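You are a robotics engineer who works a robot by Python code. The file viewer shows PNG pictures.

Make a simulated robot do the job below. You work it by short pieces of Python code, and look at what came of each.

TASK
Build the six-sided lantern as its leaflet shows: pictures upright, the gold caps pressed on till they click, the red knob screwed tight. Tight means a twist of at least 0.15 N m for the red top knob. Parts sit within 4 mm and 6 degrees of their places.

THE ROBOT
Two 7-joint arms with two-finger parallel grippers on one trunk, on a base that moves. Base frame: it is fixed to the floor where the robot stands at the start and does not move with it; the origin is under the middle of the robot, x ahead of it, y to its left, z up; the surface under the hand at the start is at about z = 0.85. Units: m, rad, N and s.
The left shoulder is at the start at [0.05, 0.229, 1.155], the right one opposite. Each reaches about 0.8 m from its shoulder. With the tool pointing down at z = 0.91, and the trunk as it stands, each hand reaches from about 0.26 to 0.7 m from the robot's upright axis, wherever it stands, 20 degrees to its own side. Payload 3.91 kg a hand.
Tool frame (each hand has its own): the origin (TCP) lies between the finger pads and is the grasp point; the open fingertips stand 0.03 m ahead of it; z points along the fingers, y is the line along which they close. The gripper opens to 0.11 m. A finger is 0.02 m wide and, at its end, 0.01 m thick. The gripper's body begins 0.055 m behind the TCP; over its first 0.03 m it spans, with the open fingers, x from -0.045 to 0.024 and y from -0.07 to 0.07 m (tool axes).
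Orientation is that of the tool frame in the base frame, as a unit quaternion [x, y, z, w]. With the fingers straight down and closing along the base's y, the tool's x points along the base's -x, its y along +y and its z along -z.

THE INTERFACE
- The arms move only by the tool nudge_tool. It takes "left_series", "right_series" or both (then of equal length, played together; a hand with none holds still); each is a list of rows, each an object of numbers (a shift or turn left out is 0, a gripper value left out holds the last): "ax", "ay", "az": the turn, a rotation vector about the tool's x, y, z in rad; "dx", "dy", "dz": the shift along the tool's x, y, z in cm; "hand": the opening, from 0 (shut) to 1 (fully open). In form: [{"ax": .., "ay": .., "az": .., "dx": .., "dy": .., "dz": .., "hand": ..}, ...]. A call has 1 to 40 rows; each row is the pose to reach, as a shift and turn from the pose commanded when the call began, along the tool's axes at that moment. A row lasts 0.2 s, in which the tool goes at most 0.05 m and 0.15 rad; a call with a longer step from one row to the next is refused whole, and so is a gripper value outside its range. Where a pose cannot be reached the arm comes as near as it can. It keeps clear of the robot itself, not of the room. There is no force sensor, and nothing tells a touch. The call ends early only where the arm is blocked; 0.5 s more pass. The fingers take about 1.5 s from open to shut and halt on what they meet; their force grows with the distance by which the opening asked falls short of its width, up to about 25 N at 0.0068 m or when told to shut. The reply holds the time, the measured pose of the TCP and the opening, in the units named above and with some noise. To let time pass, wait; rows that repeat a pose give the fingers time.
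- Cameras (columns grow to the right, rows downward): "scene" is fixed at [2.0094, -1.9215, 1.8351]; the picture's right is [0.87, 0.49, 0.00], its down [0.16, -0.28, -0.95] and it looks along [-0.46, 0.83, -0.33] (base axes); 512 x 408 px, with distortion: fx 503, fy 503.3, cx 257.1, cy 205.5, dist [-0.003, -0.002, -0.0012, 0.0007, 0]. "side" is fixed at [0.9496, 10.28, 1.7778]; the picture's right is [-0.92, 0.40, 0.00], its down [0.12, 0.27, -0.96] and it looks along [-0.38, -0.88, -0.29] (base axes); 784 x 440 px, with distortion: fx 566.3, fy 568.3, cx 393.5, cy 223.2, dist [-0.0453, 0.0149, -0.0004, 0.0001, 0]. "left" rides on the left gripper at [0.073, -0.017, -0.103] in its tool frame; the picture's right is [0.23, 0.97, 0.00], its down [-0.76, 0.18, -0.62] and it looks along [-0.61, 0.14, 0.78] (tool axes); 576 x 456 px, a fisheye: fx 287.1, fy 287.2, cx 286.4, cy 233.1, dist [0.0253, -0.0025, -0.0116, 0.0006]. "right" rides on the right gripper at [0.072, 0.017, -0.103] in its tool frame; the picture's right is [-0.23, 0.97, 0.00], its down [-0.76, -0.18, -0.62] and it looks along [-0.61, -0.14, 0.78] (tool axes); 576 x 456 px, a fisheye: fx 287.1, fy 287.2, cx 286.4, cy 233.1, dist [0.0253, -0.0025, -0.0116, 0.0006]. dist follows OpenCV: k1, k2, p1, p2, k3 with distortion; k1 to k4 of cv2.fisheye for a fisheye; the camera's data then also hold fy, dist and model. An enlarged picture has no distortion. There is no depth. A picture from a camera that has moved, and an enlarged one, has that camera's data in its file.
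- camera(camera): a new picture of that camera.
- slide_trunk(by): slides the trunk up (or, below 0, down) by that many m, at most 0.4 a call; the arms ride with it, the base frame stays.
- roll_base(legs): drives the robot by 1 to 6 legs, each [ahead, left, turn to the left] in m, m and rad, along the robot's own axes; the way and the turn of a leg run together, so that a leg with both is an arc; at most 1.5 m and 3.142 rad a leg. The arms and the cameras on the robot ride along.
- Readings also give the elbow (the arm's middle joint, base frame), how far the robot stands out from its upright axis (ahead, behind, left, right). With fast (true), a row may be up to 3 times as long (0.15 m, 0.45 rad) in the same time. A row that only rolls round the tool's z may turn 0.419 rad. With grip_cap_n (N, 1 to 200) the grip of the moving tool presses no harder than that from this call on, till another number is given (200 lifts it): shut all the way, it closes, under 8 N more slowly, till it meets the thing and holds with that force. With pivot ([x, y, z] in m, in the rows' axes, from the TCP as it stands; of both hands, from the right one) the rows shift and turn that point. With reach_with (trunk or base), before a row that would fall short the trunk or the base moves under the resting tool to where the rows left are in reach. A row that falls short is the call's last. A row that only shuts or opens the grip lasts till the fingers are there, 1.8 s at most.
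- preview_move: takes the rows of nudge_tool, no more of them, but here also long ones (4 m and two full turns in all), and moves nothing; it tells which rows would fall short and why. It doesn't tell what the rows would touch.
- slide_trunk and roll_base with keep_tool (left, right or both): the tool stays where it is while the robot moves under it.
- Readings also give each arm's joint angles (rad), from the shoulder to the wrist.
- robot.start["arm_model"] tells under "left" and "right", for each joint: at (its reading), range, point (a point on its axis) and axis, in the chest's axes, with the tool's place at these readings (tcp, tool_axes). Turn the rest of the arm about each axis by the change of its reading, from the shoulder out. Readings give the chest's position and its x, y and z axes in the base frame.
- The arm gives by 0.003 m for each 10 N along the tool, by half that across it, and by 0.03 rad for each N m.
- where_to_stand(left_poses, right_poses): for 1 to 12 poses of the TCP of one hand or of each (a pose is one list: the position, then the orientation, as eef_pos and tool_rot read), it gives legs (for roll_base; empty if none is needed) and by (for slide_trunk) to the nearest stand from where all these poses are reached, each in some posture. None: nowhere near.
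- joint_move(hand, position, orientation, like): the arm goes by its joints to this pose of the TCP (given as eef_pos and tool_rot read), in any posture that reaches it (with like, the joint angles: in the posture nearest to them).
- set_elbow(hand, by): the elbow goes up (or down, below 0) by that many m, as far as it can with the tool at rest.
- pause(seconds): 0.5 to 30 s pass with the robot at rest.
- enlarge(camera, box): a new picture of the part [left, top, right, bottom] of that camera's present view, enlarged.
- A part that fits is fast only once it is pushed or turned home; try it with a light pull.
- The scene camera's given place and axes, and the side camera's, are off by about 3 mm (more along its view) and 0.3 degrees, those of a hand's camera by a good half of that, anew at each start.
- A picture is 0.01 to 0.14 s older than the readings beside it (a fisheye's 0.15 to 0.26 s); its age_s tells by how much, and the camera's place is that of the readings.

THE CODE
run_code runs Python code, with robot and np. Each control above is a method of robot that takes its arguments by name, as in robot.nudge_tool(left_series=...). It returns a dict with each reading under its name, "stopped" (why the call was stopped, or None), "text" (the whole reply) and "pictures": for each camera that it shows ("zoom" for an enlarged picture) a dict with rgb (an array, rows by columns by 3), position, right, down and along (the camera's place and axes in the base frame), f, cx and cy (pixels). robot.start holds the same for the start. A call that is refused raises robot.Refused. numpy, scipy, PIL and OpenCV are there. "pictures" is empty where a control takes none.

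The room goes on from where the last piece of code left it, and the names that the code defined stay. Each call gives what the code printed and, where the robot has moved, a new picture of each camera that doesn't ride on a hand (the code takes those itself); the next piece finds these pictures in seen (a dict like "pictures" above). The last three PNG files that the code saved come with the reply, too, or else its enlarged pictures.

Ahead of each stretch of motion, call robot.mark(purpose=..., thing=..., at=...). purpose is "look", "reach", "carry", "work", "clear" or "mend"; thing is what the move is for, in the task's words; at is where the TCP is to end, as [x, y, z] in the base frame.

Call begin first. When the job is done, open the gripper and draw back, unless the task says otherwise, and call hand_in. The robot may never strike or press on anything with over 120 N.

Request:
begin()

```text
The code runs in /workdir/runs/start0.
t: 0.0
left_eef_pos: [0.412, 0.0587, 1.1504]
left_tool_rot: [-0.001, 1.0, 0.0, 0.0]
left_opening: 0.1101
left_joint angles: [1.984, 0.417, -1.496, 1.662, -1.166, 1.768, -1.84]
left_elbow: [0.3171, 0.3356, 1.271]
right_eef_pos: [0.3702, -0.3537, 1.2071]
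right_tool_rot: [0.0, 1.0, 0.0, 0.0]
right_opening: 0.11
right_joint angles: [-0.133, 2.25, 0.459, 1.758, -0.853, 1.674, -2.709]
right_elbow: [0.094, -0.4631, 1.3544]
trunk travel left (down, up): [-0.375, 0.128]
robot x, y, heading: [0.0025, 0.0004, -0.001]
stands out: [0.458, 0.295, 0.395, 0.538]
chest position: [-0.0002, -0.0001, 1.1539]
chest axes: [[1.0, 0.0, 0.0], [0.0, 1.0, 0.0], [0.0, 0.0, 1.0]]
at 0 s; pictures: scene, side
```

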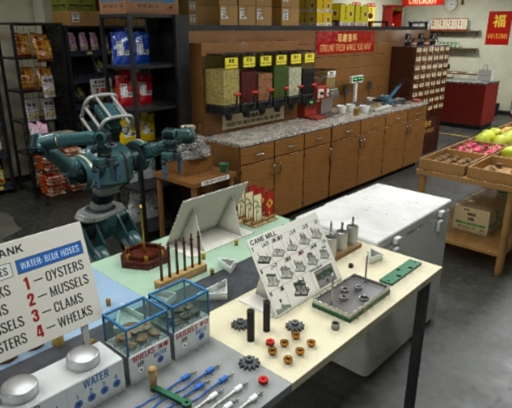

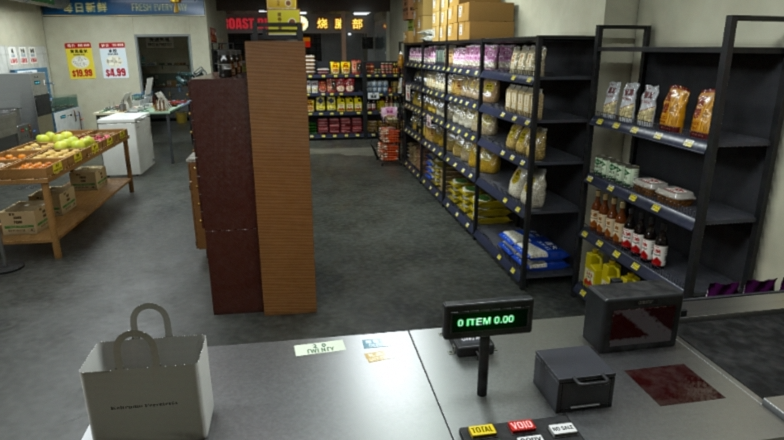

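```python
import numpy as np, cv2
from PIL import Image
print(robot.start.keys())
print(robot.start['text'] if 'text' in robot.start else '')
print(robot.start['arm_model'])
def save(p,name,scale=1):
    im=Image.fromarray(np.asarray(p['rgb']).astype(np.uint8))
    if scale!=1: im=im.resize((int(im.width*scale),int(im.height*scale)),Image.LANCZOS)
    im.save(name)
L=robot.camera(camera='left'); R=robot.camera(camera='right')
print(L['text'])
print({k:v for k,v in L['pictures']['left'].items() if k!='rgb'})
save(L['pictures']['left'],'l.png',2); save(R['pictures']['right'],'r.png',2)
Z=robot.enlarge(camera='scene',box=[90,170,290,330])
print({k:v for k,v in Z['pictures']['zoom'].items() if k!='rgb'}, Z['pictures']['zoom']['rgb'].shape)
save(Z['pictures']['zoom'],'z.png')
```

```text
dict_keys(['stopped', 'text', 't', 'left_eef_pos', 'left_tool_rot', 'left_opening', 'left_joint angles', 'left_elbow', 'right_eef_pos', 'right_tool_rot', 'right_opening', 'right_joint angles', 'right_elbow', 'trunk travel left (down, up)', 'robot x, y, heading', 'stands out', 'chest position', 'chest axes', 'pictures', 'arm_model'])
t: 0.0
left_eef_pos: [0.412, 0.0587, 1.1504]
left_tool_rot: [-0.001, 1.0, 0.0, 0.0]
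left_opening: 0.1101
left_joint angles: [1.984, 0.417, -1.496, 1.662, -1.166, 1.768, -1.84]
left_elbow: [0.3171, 0.3356, 1.271]
right_eef_pos: [0.3702, -0.3537, 1.2071]
right_tool_rot: [0.0, 1.0, 0.0, 0.0]
right_opening: 0.11
right_joint angles: [-0.133, 2.25, 0.459, 1.758, -0.853, 1.674, -2.709]
right_elbow: [0.094, -0.4631, 1.3544]
trunk travel left (down, up): [-0.375, 0.128]
robot x, y, heading: [0.0025, 0.0004, -0.001]
stands out: [0.458, 0.295, 0.395, 0.538]
chest position: [-0.0002, -0.0001, 1.1539]
chest axes: [[1.0, 0.0, 0.0], [0.0, 1.0, 0.0], [0.0, 0.0, 1.0]]
{'left': {'at': [1.98409, 0.41696, -1.49627, 1.66138, -1.16605, 1.76767, -1.84028], 'range': [[-1.15192, 2.96706], [-0.40143, 2.56563], [-2.56563, 2.56563], [0.03491, 2.51327], [-2.86234, 2.86234], [-2.00713, 2.00713], [-3.00197, 3.00197]], 'point': [[0.05, 0.1646, 0.0], [0.05, 0.229, 0.0], [0.1279, 0.2667, 0.0341], [0.3164, 0.3363, 0.1184], [0.3589, 0.252, 0.145], [0.4125, 0.0593, 0.1851], [0.4125, 0.0593, 0.1301]], 'axis': [[0.0, -1.0, 0.0], [-0.4016, 0.0, 0.9158], [-0.8373, -0.405, -0.3672], [0.4281, -0.0681, -0.9011], [-0.2628, 0.9447, -0.1963], [0.9634, 0.2681, 0.0004], [-0.0005, 0.0005, 1.0]], 'slides': [False, False, False, False, False, False, False], 'tcp': [0.4126, 0.0592, -0.0049], 'tool_axes': [[-1.0, -0.0019, -0.0005], [-0.0019, 1.0, -0.0005], [0.0005, -0.0005, -1.0]]}, 'right': {'at': [-0.13212, 2.25043, 0.45902, 1.75807, -0.85382, 1.67412, -2.70805], 'range': [[-1.15192, 2.96706], [-0.40143, 2.56563], [-2.56563, 2.56563], [0.03491, 2.51327], [-2.86234, 2.86234], [-2.00713, 2.00713], [-3.00197, 3.00197]], 'point': [[0.05, -0.1646, 0.0], [0.05, -0.229, 0.0], [0.0577, -0.3013, 0.0579], [0.0944, -0.4645, 0.1976], [0.1861, -0.4386, 0.2206], [0.3702, -0.3533, 0.2417], [0.3702, -0.3533, 0.1867]], 'axis':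 [[0.0, -1.0, 0.0], [-0.9913, 0.0, 0.1318], [0.0828, -0.7778, 0.623], [-0.3472, 0.5635, 0.7496], [0.9024, 0.4184, 0.1035], [-0.4206, 0.9072, -0.0002], [0.0004, -0.0001, -1.0]], 'slides': [False, False, False, False, False, False, False], 'tcp': [0.3702, -0.3533, 0.0517], 'tool_axes': [[-1.0, -0.0006, -0.0004], [-0.0006, 1.0, -0.0001], [0.0004, -0.0001, -1.0]]}}
taken
{'position': array([0.3389, 0.0421, 1.2523]), 'right': array([-2.297e-01,  9.732e-01,  1.000e-04]), 'down': array([0.7605, 0.1794, 0.624 ]), 'along': array([ 0.6073,  0.1434, -0.7814]), 'f': 287.1, 'cx': 286.4, 'cy': 233.1, 'fy': 287.2, 'dist': array([ 0.0253, -0.0025, -0.0116,  0.0006]), 'model': 'fisheye', 'age_s': 0.197}
{'position': array([ 2.0094, -1.9215,  1.8351]), 'right': array([0.8742, 0.4855, 0.    ]), 'down': array([ 0.1581, -0.2846, -0.9455]), 'along': array([-0.4591,  0.8266, -0.3256]), 'f': 1285.4, 'cx': 427.7, 'cy': 90.6, 'age_s': 0.043} (410, 512, 3)
at 0 s; pictures: l.png, r.png, z.png
```

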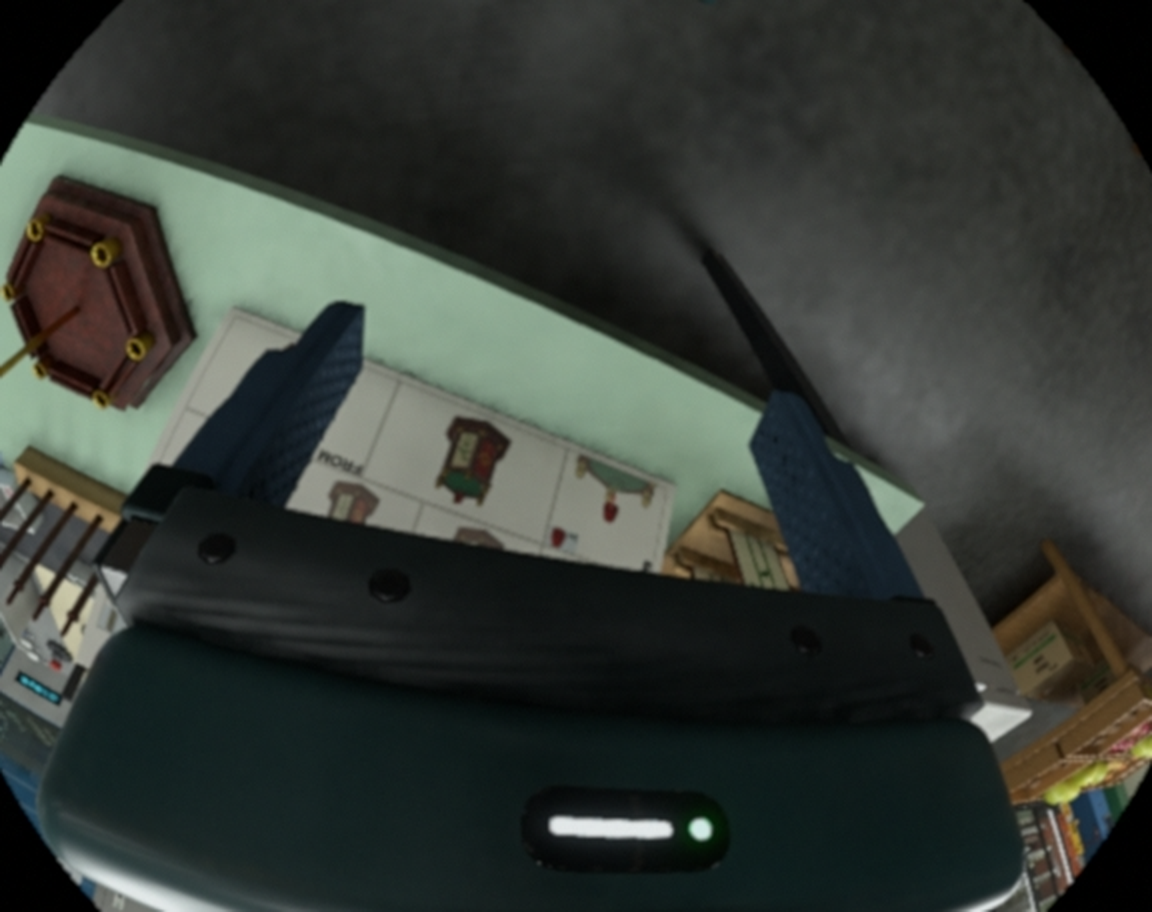

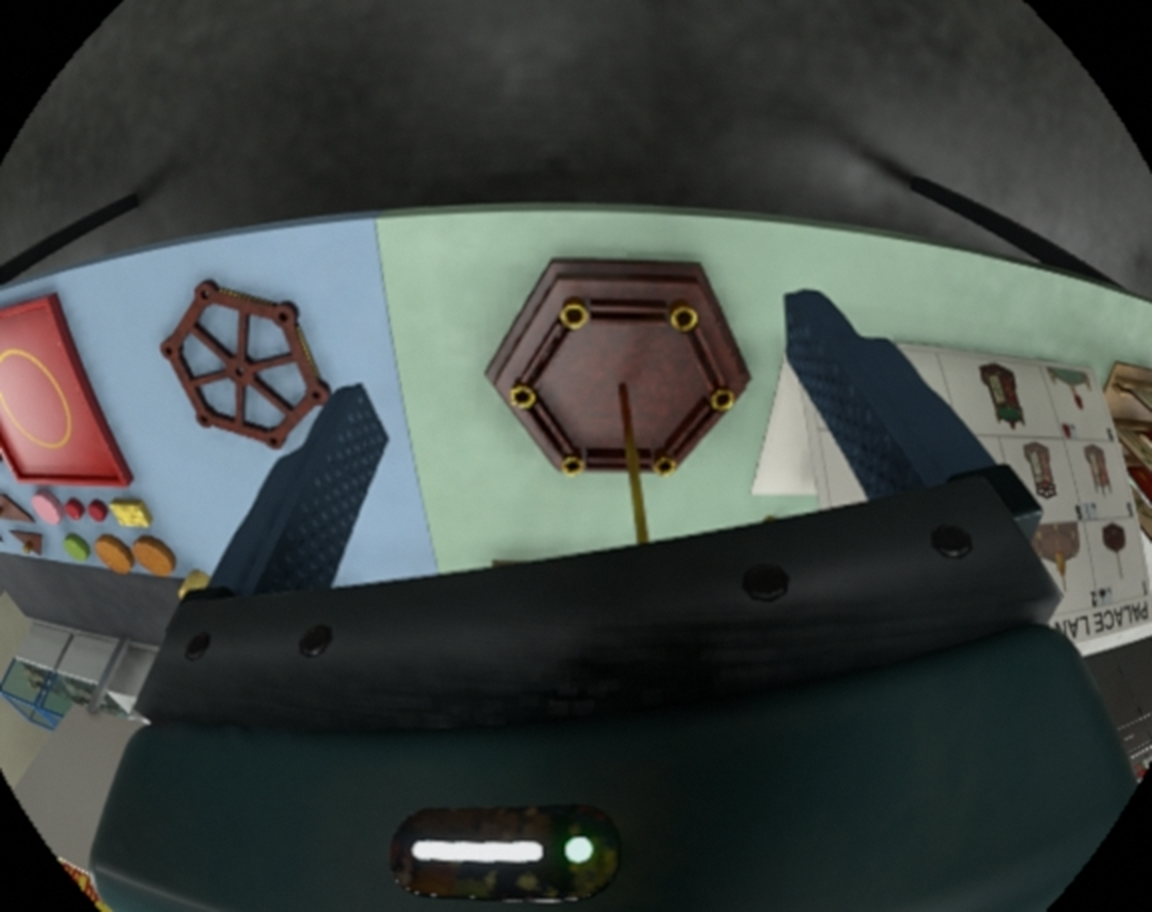

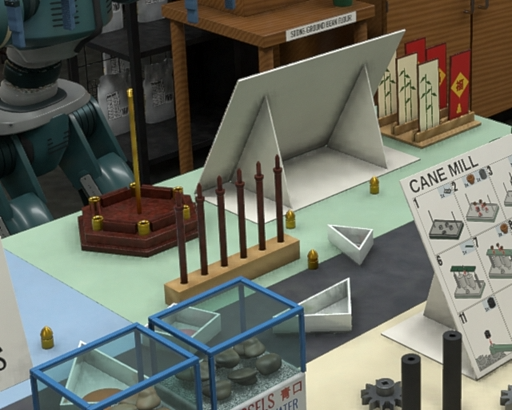

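```python
def zoom(cam,box,name=None,rot=False,scale=1):
    Z=robot.enlarge(camera=cam,box=box)['pictures']['zoom']
    if name:
        a=np.asarray(Z['rgb'])
        if rot: a=a[::-1,::-1]
        save({'rgb':a},name,scale)
    return Z
z1=zoom('right',[440,160,576,330],'a.png',True,2)
print(z1['rgb'].shape,{k:v for k,v in z1.items() if k!='rgb'})
z2=zoom('left',[140,170,350,300],'b.png',True,2)
z3=zoom('scene',[215,170,300,238],'c.png',False,2)
```

```text
(576, 576, 3) {'position': array([ 0.2968, -0.3366,  1.3106]), 'right': array([ 2.270e-01,  9.739e-01, -6.000e-04]), 'down': array([ 0.761 , -0.177 ,  0.6242]), 'along': array([ 0.6078, -0.1422, -0.7813]), 'f': 535.0, 'cx': -314.7, 'cy': 247.7, 'age_s': 0.243}
at 0 s; pictures: a.png, b.png, c.png
```

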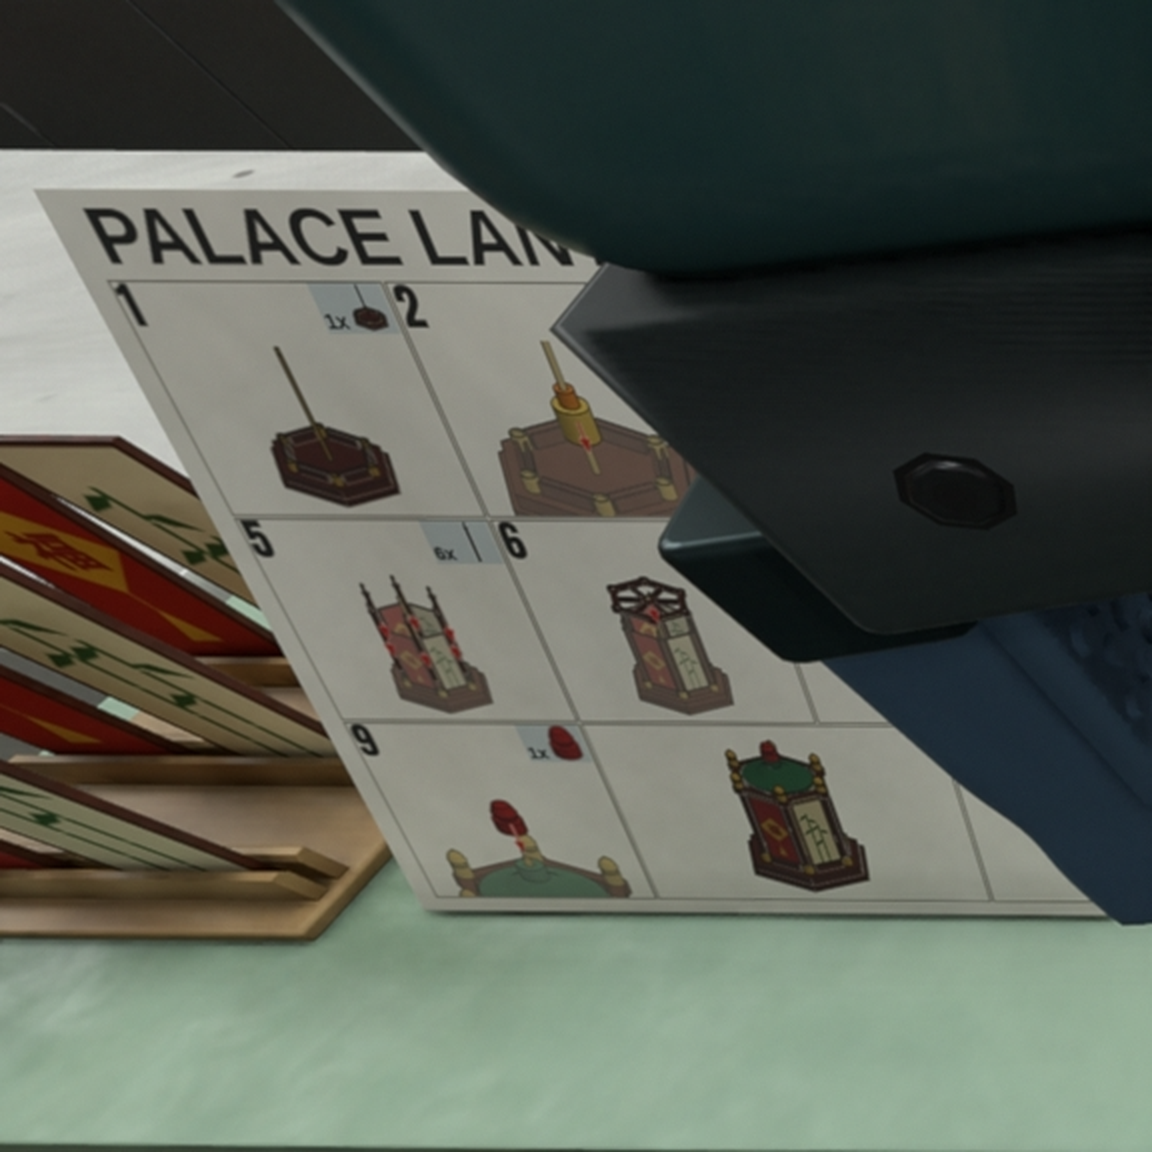

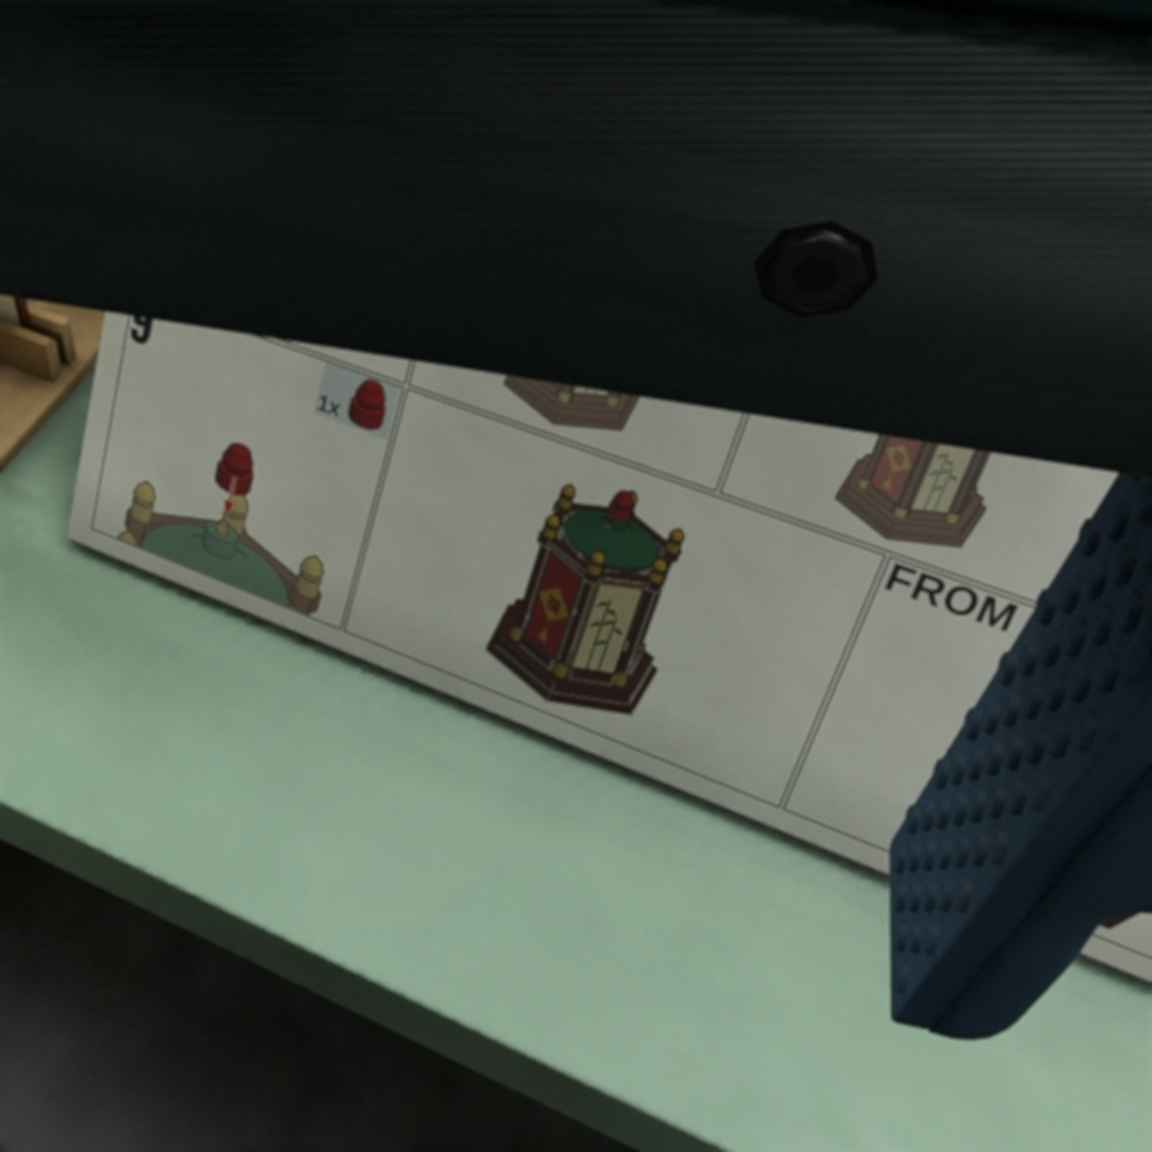

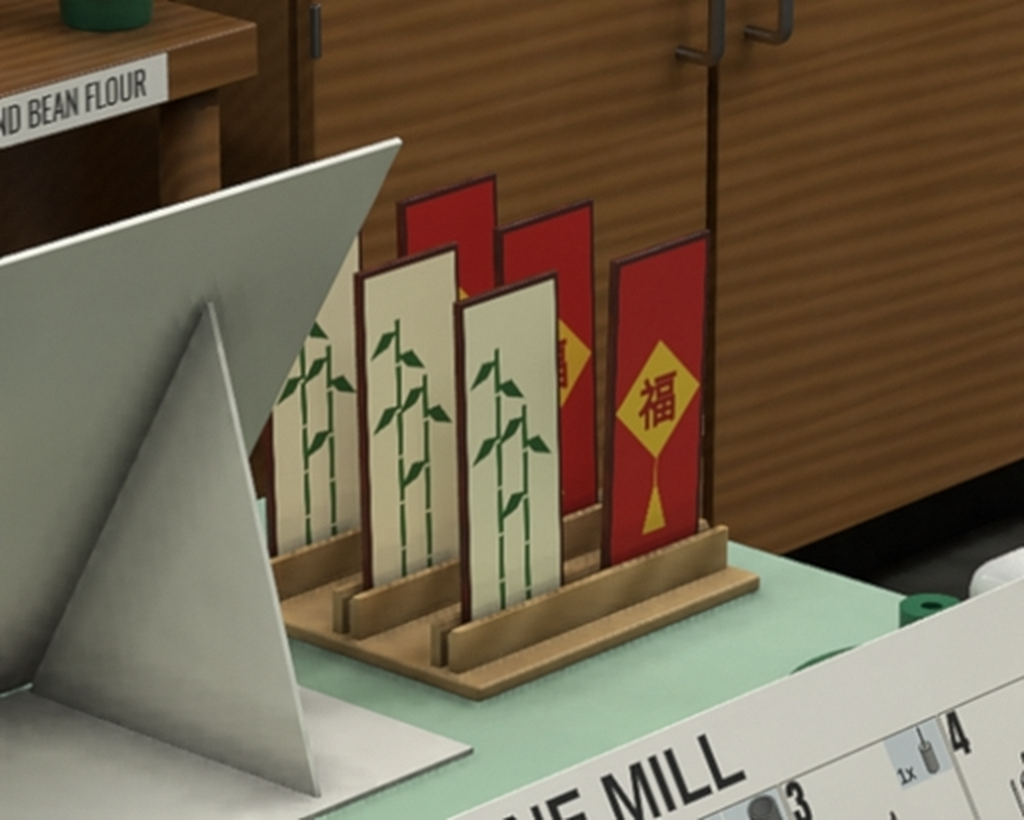

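```python
z1=zoom('scene',[80,200,180,300],'a.png',False,2)
z2=zoom('scene',[150,220,260,310],'b.png',False,2)
z3=zoom('right',[0,110,200,310],'c.png',True,2)
```

```text
at 0 s; pictures: a.png, b.png, c.png
```

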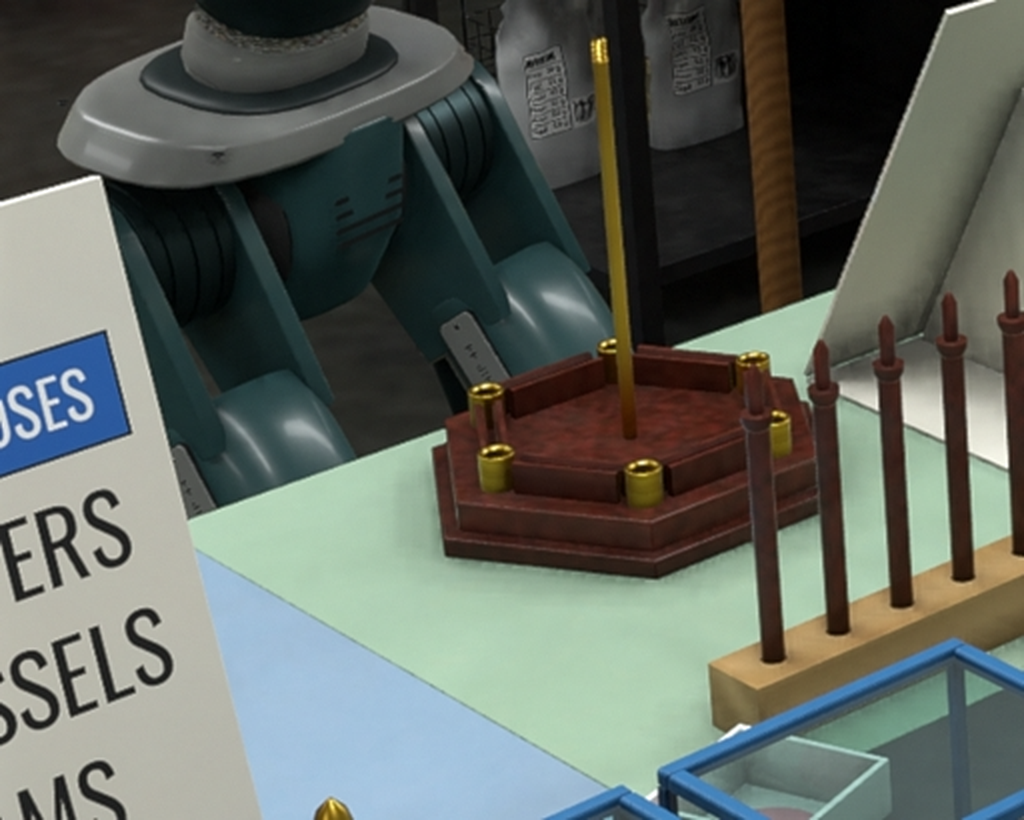

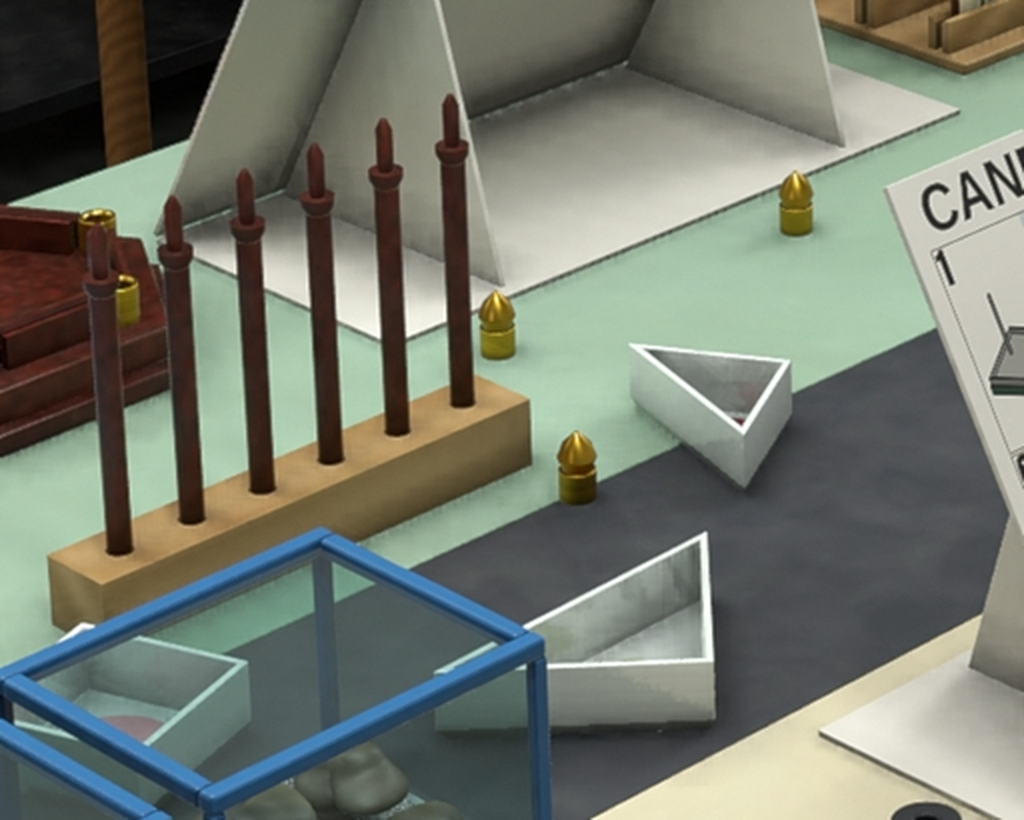

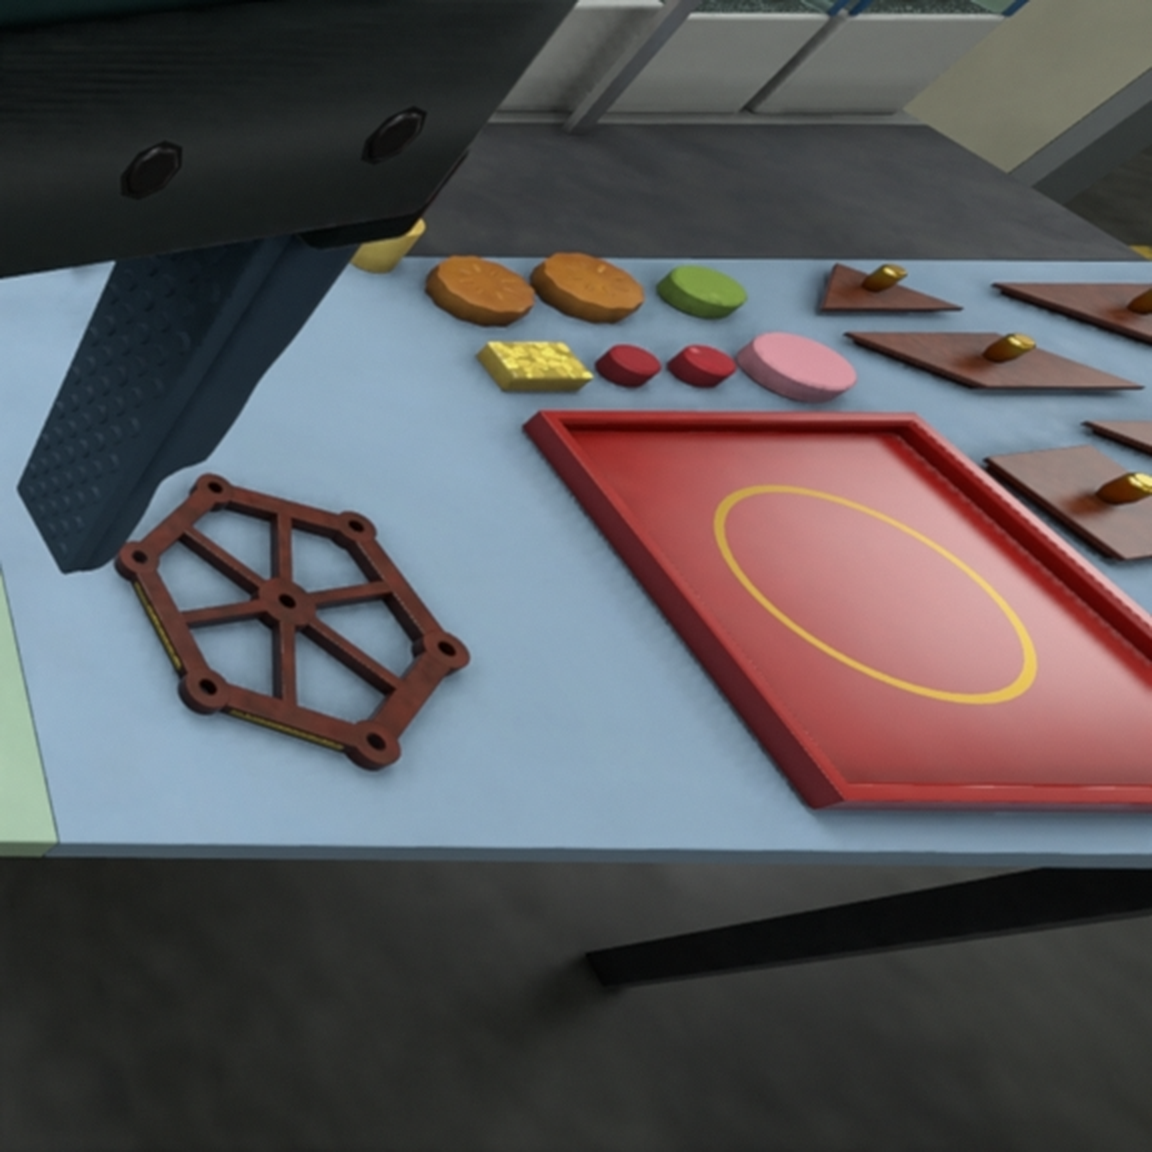

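```python
from scipy.spatial.transform import Rotation as Rot, Slerp
np.set_printoptions(precision=4,suppress=True,linewidth=150)
def cam_axes(p): return np.array([p['right'],p['down'],p['along']],float)
def orth(p):
    A=cam_axes(p); U,S,Vt=np.linalg.svd(A); return U@Vt
def ray(p,u,v):
    fx=p['f']; fy=p.get('fy',fx)
    K=np.array([[fx,0,p['cx']],[0,fy,p['cy']],[0,0,1.]])
    pt=np.array([[[u,v]]],float)
    if p.get('model')=='fisheye':
        xd=(u-p['cx'])/fx; yd=(v-p['cy'])/fy; td=np.hypot(xd,yd); k=p['dist']; t=td
        for i in range(20):
            f=t*(1+k[0]*t**2+k[1]*t**4+k[2]*t**6+k[3]*t**8)-td
            df=1+3*k[0]*t**2+5*k[1]*t**4+7*k[2]*t**6+9*k[3]*t**8
            t-=f/df
        d=np.array([np.sin(t)*xd/max(td,1e-9),np.sin(t)*yd/max(td,1e-9),np.cos(t)])
    elif 'dist' in p and p['dist'] is not None:
        x=cv2.undistortPoints(pt,K,np.array(p['dist'],float))[0,0]; d=np.array([x[0],x[1],1])
    else:
        d=np.array([(u-p['cx'])/fx,(v-p['cy'])/fy,1])
    d=orth(p).T@d
    return np.array(p['position'],float),d/np.linalg.norm(d)
def proj(p,X):
    X=np.atleast_2d(np.array(X,float)); c=(X-p['position'])@orth(p).T
    fx=p['f']; fy=p.get('fy',fx)
    if p.get('model')=='fisheye':
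        r=np.hypot(c[:,0],c[:,1]); t=np.arctan2(r,c[:,2]); k=p['dist']
        td=t*(1+k[0]*t**2+k[1]*t**4+k[2]*t**6+k[3]*t**8)
        x=c[:,0]/np.maximum(r,1e-12)*td; y=c[:,1]/np.maximum(r,1e-12)*td
    else:
        x=c[:,0]/c[:,2]; y=c[:,1]/c[:,2]
        if 'dist' in p and p['dist'] is not None:
            k1,k2,p1,p2,k3=p['dist']; r2=x*x+y*y; f=1+k1*r2+k2*r2**2+k3*r2**3
            x,y=x*f+2*p1*x*y+p2*(r2+2*x*x),y*f+p1*(r2+2*y*y)+2*p2*x*y
    out=np.stack([fx*x+p['cx'],fy*y+p['cy']],1)
    return out[0] if len(out)==1 else out
def onz(p,u,v,z):
    o,d=ray(p,u,v); return o+d*(z-o[2])/d[2]
def tri(*rays):
    A=np.zeros((3,3)); b=np.zeros(3)
    for o,d in rays:
        M=np.eye(3)-np.outer(d,d); A+=M; b+=M@o
    X=np.linalg.solve(A,b)
    return X,[float(np.linalg.norm(np.cross(X-o,d))) for o,d in rays]
L0=L['pictures']['left']; R0=R['pictures']['right']; S0=robot.start['pictures']['scene']
def unrot(p,u,v,s=2,rot=True):
    h,w=p['rgb'].shape[:2]
    u=(u+.5)/s-.5; v=(v+.5)/s-.5
    return (w-1-u,h-1-v) if rot else (u,v)
# rod foot
print(tri(ray(R0,311.5,192),ray(L0,39.5,154.5),ray(z1,*unrot(z1,629,436,2,False))))
for nm,(u,v) in dict(cap1=(498,352),cap2=(578,497),cap3=(796,229)).items(): print(nm,onz(z2,*unrot(z2,u,v,2,False),0.85))
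for u,v in [(119,550),(191,519),(262,489),(330,459),(397,431),(462,402)]: print('post',onz(z2,*unrot(z2,u,v,2,False),0.88))
print('frame',onz(z3,*unrot(z3,287,601),0.86))
print('candle?',onz(z3,*unrot(z3,378,262),0.85))
for u,v in [(160,236),(381,340),(958,112)]: print('leaflet foot',onz(z2,*unrot(z2,u,v,2,False),0.85))
print('leaflet',onz(L0,117,155,0.85),onz(L0,337,242,0.85))
print('edge',onz(R0,300,105,0.85),onz(L0,460,250,0.85))
print('rack',onz(L0,361,246,0.85))
```

```text
(array([ 0.5509, -0.3484,  0.8862]), [0.0035885400374628894, 0.004068835765777945, 0.002523140223542702])
cap1 [ 0.7692 -0.1978  0.85  ]
cap2 [ 0.8948 -0.3124  0.85  ]
cap3 [0.8202 0.0086 0.85  ]
post [ 0.7782 -0.5047  0.88  ]
post [ 0.7874 -0.465   0.88  ]
post [ 0.797  -0.4253  0.88  ]
post [ 0.8058 -0.3852  0.88  ]
post [ 0.8156 -0.3459  0.88  ]
post [ 0.8242 -0.3051  0.88  ]
frame [ 0.456  -0.7136  0.86  ]
candle? [ 0.7307 -1.0049  0.85  ]
leaflet foot [ 0.5267 -0.1652  0.85  ]
leaflet foot [ 0.7089 -0.2149  0.85  ]
leaflet foot [0.8142 0.1971 0.85  ]
leaflet [ 0.555 -0.195  0.85 ] [0.6506 0.2123 0.85  ]
edge [ 0.4066 -0.3403  0.85  ] [0.6112 0.4889 0.85  ]
rack [0.6495 0.2613 0.85  ]
at 0 s; pictures: none, as the robot has not moved
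```

```python
ST=dict(robot.start)
def upd(r):
    for k,v in r.items():
        if k not in('pictures','text','stopped'): ST[k]=v
    return r
def pose(h): return np.array(ST[h+'_eef_pos'],float),Rot.from_quat(ST[h+'_tool_rot'])
RD=Rot.from_quat([0,1,0,0])
def ori(yaw=0,tilt=0,roll=0):
    # yaw: heading (deg) of the tool's -x / fingers; tilt: 0 = down, 90 = fingers level along the heading
    return Rot.from_euler('z',yaw,degrees=True)*Rot.from_euler('y',-tilt,degrees=True)*RD*Rot.from_euler('z',roll,degrees=True)
def path(h,wps,v=0.04,w=0.12,blend=0.03,n=None,start=None):
    # wps: list of (pos,rot,hand); returns list of (pos,rot,hand) one per row
    p0,r0=start if start is not None else pose(h)
    P=[p0];Q=[r0];H=[None]
    for wp in wps:
        P.append(P[-1] if wp[0] is None else np.array(wp[0],float)); Q.append(Q[-1] if len(wp)<2 or wp[1] is None else wp[1]); H.append(wp[2] if len(wp)>2 else None)
    vs=[(wp[3] if len(wp)>3 else v) for wp in wps]
    T=[0]
    for i in range(1,len(P)):
        T.append(T[-1]+max(np.linalg.norm(P[i]-P[i-1])/vs[i-1],(Q[i-1].inv()*Q[i]).magnitude()/w,1e-3))
    T=np.array(T); sl=Slerp(T,Rot.concatenate(Q)); P=np.array(P)
    def pos(t):
        x=np.array([np.interp(t,T,P[:,k]) for k in range(3)])
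        for i in range(1,len(T)-1):
            va=(P[i]-P[i-1])/(T[i]-T[i-1]); vb=(P[i+1]-P[i])/(T[i+1]-T[i])
            b=min(blend/max(np.linalg.norm(va),np.linalg.norm(vb),1e-9),(T[i]-T[i-1])/2,(T[i+1]-T[i])/2)
            if b>0 and abs(t-T[i])<b: x=x+(vb-va)*(b-abs(t-T[i]))**2/(4*b)
        return x
    tot=T[-1]; N=n or max(1,int(np.ceil(tot))+(2 if tot>2 else 1 if tot>0.7 else 0))
    e=min(2.0,max(N-tot,0),N/2)
    def s(k):
        if e<1e-6: return tot*k/N
        vm=tot/(N-e)
        return vm*k*k/(2*e) if k<e else tot-vm*(N-k)**2/(2*e) if k>N-e else vm*(k-e/2)
    out=[]
    for k in range(1,N+1):
        t=min(s(k),tot); i=min(np.searchsorted(T,t-1e-9),len(T)-1); hd=None
        for j in range(1,i+1):
            if H[j] is not None: hd=H[j]
        out.append((pos(t),sl(t),hd))
    return out
def rows(seq,p0,r0):
    out=[]
    for p,r,hd in seq:
        d=r0.inv().apply(p-p0)*100; a=(r0.inv()*r).as_rotvec()
        row=dict(dx=float(d[0]),dy=float(d[1]),dz=float(d[2]),ax=float(a[0]),ay=float(a[1]),az=float(a[2]))
        if hd is not None: row['hand']=float(np.clip(hd,0,1))
        out.append(row)
    return out
def show(h):
    p,r=pose(h); M=r.as_matrix()
    print(h,'p',p,'z',M[:,2],'y',M[:,1],'open',ST[h+'_opening'],'q',np.round(ST[h+'_joint angles'],2),'elb',np.round(ST[h+'_elbow'],2))
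def play(seqs,**kw):
    n=max(len(s) for s in seqs.values())
    seqs={h:list(s)+[s[-1]]*(n-len(s)) for h,s in seqs.items()}
    ref={h:pose(h) for h in seqs}
    for a in range(0,n,40):
        args={h+'_series':rows(s[a:a+40],*ref[h]) for h,s in seqs.items()}
        r=upd(robot.nudge_tool(**args,**kw))
        if r['stopped']: print('STOPPED',r['stopped']); print(r['text']); break
        ref={h:s[a:a+40][-1][:2] for h,s in seqs.items()}
    for h in seqs: show(h)
    return r
def plan(left=None,right=None,**kw):
    W={h:x for h,x in(('left',left),('right',right)) if x}
    S={h:path(h,x,**kw) for h,x in W.items()}
    return S
def go(left=None,right=None,v=0.04,w=0.12,blend=0.03,**kw):
    return play(plan(left,right,v=v,w=w,blend=blend),**kw)
def prev(left=None,right=None):
    args={}
    for h,x in(('left',left),('right',right)):
        if x:
            p0,r0=pose(h); args[h+'_series']=rows([(np.array(wp[0],float),wp[1],None) for wp in x],p0,r0)
    r=robot.preview_move(**args); print(r['text']); return r
lw=[([0.42,0.06,1.19],ori(-14,42))]; rw=[([0.42,-0.42,1.27],ori(-25,25))]
prev(lw,rw)
print(onz(S0,292,220.6,0.89))
```

```text
every row is in reach
[0.9582 0.3527 0.89  ]
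at 0 s; pictures: scene, side
```

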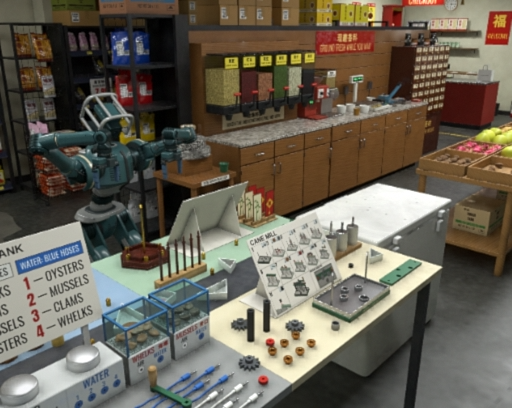

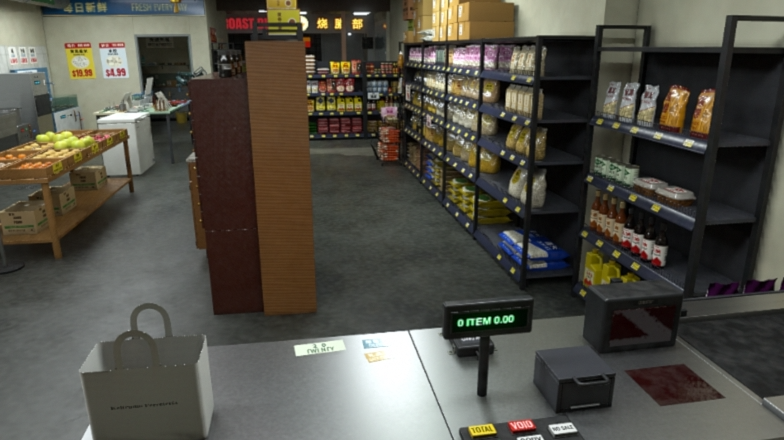

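```python
lw=[([0.46,0.09,1.26],ori(-12,35))]; rw=[([0.44,-0.45,1.27],ori(-28,28))]
prev(lw,rw)
robot.mark(purpose='look',thing='leaflet and lantern parts',at=[0.46,0.09,1.26])
r=go(lw,rw)
def cam(c,name=None,scale=2):
    p=robot.camera(camera=c)['pictures'][c]
    if name: save({'rgb':np.asarray(p['rgb'])[::-1,::-1] if c in('left','right') else p['rgb']},name,scale)
    return p
robot.pause(seconds=0.5) if False else None
import time; time.sleep(0.3)
L1=cam('left','a.png'); R1=cam('right','b.png')
```

```text
every row is in reach
left p [0.4607 0.0911 1.2606] z [ 0.5598 -0.1154 -0.8206] y [0.2039 0.979  0.0015] open 0.1101 q [ 2.13  0.57 -1.38  1.77 -1.53  1.63 -2.11] elb [0.28 0.38 1.3 ]
right p [ 0.4402 -0.4488  1.2699] z [ 0.4178 -0.2234 -0.8806] y [0.4738 0.8806 0.0014] open 0.11 q [-0.04  2.26  0.36  1.59 -1.18  1.43 -2.42] elb [ 0.08 -0.47  1.36]
at 2 s; pictures: scene, side, a.png, b.png
```

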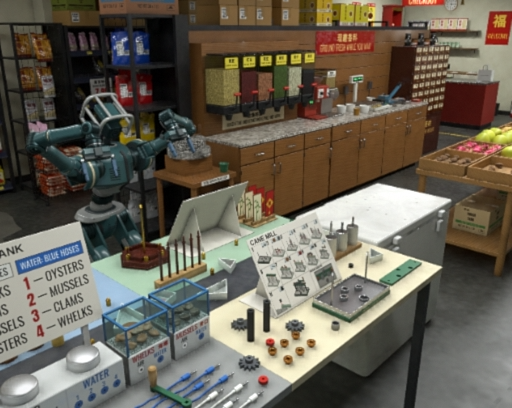

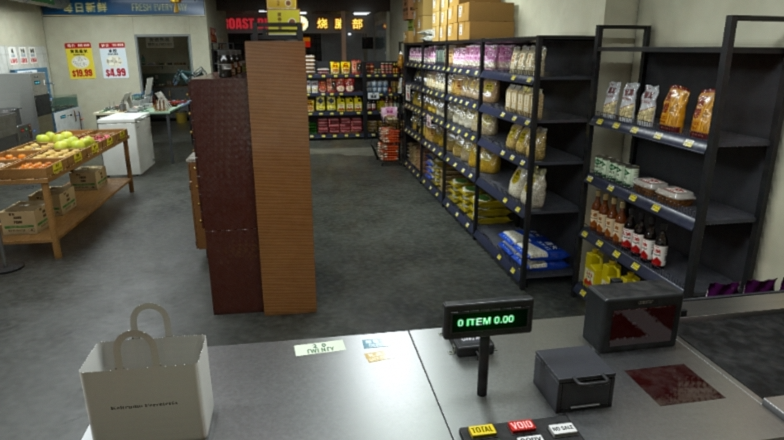

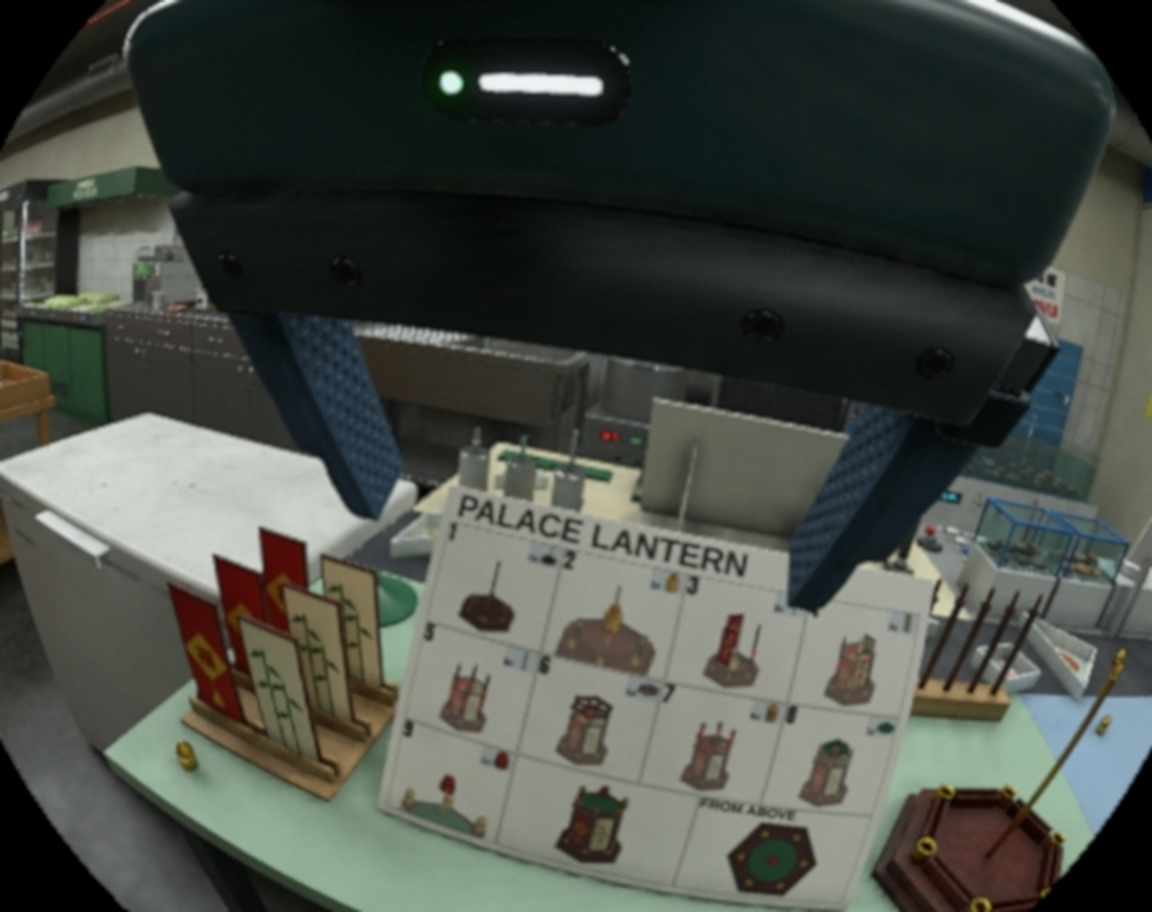

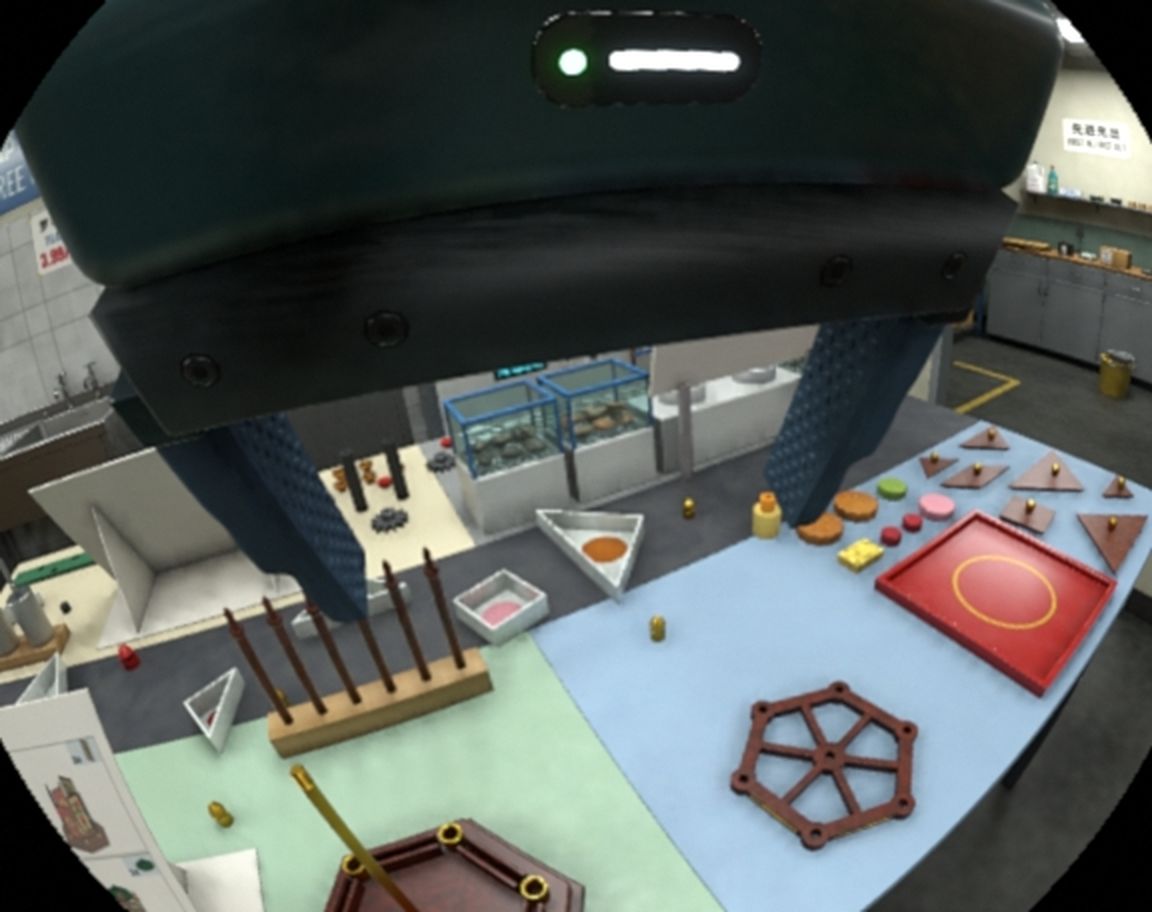

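```python
def zr(cam,box,name=None,scale=2):
    # box in the 2x, 180-degree-turned picture that I look at
    l,t,r_,b=box
    return zoom(cam,[int(576-r_/2),int(456-b/2),int(576-l/2),int(456-t/2)],name,True,scale)
za=zr('left',[420,490,690,760],'a.png'); zb=zr('left',[660,560,930,830],'b.png'); zc=zr('left',[520,700,880,912],'c.png')
```

```text
at 2 s; pictures: a.png, b.png, c.png
```

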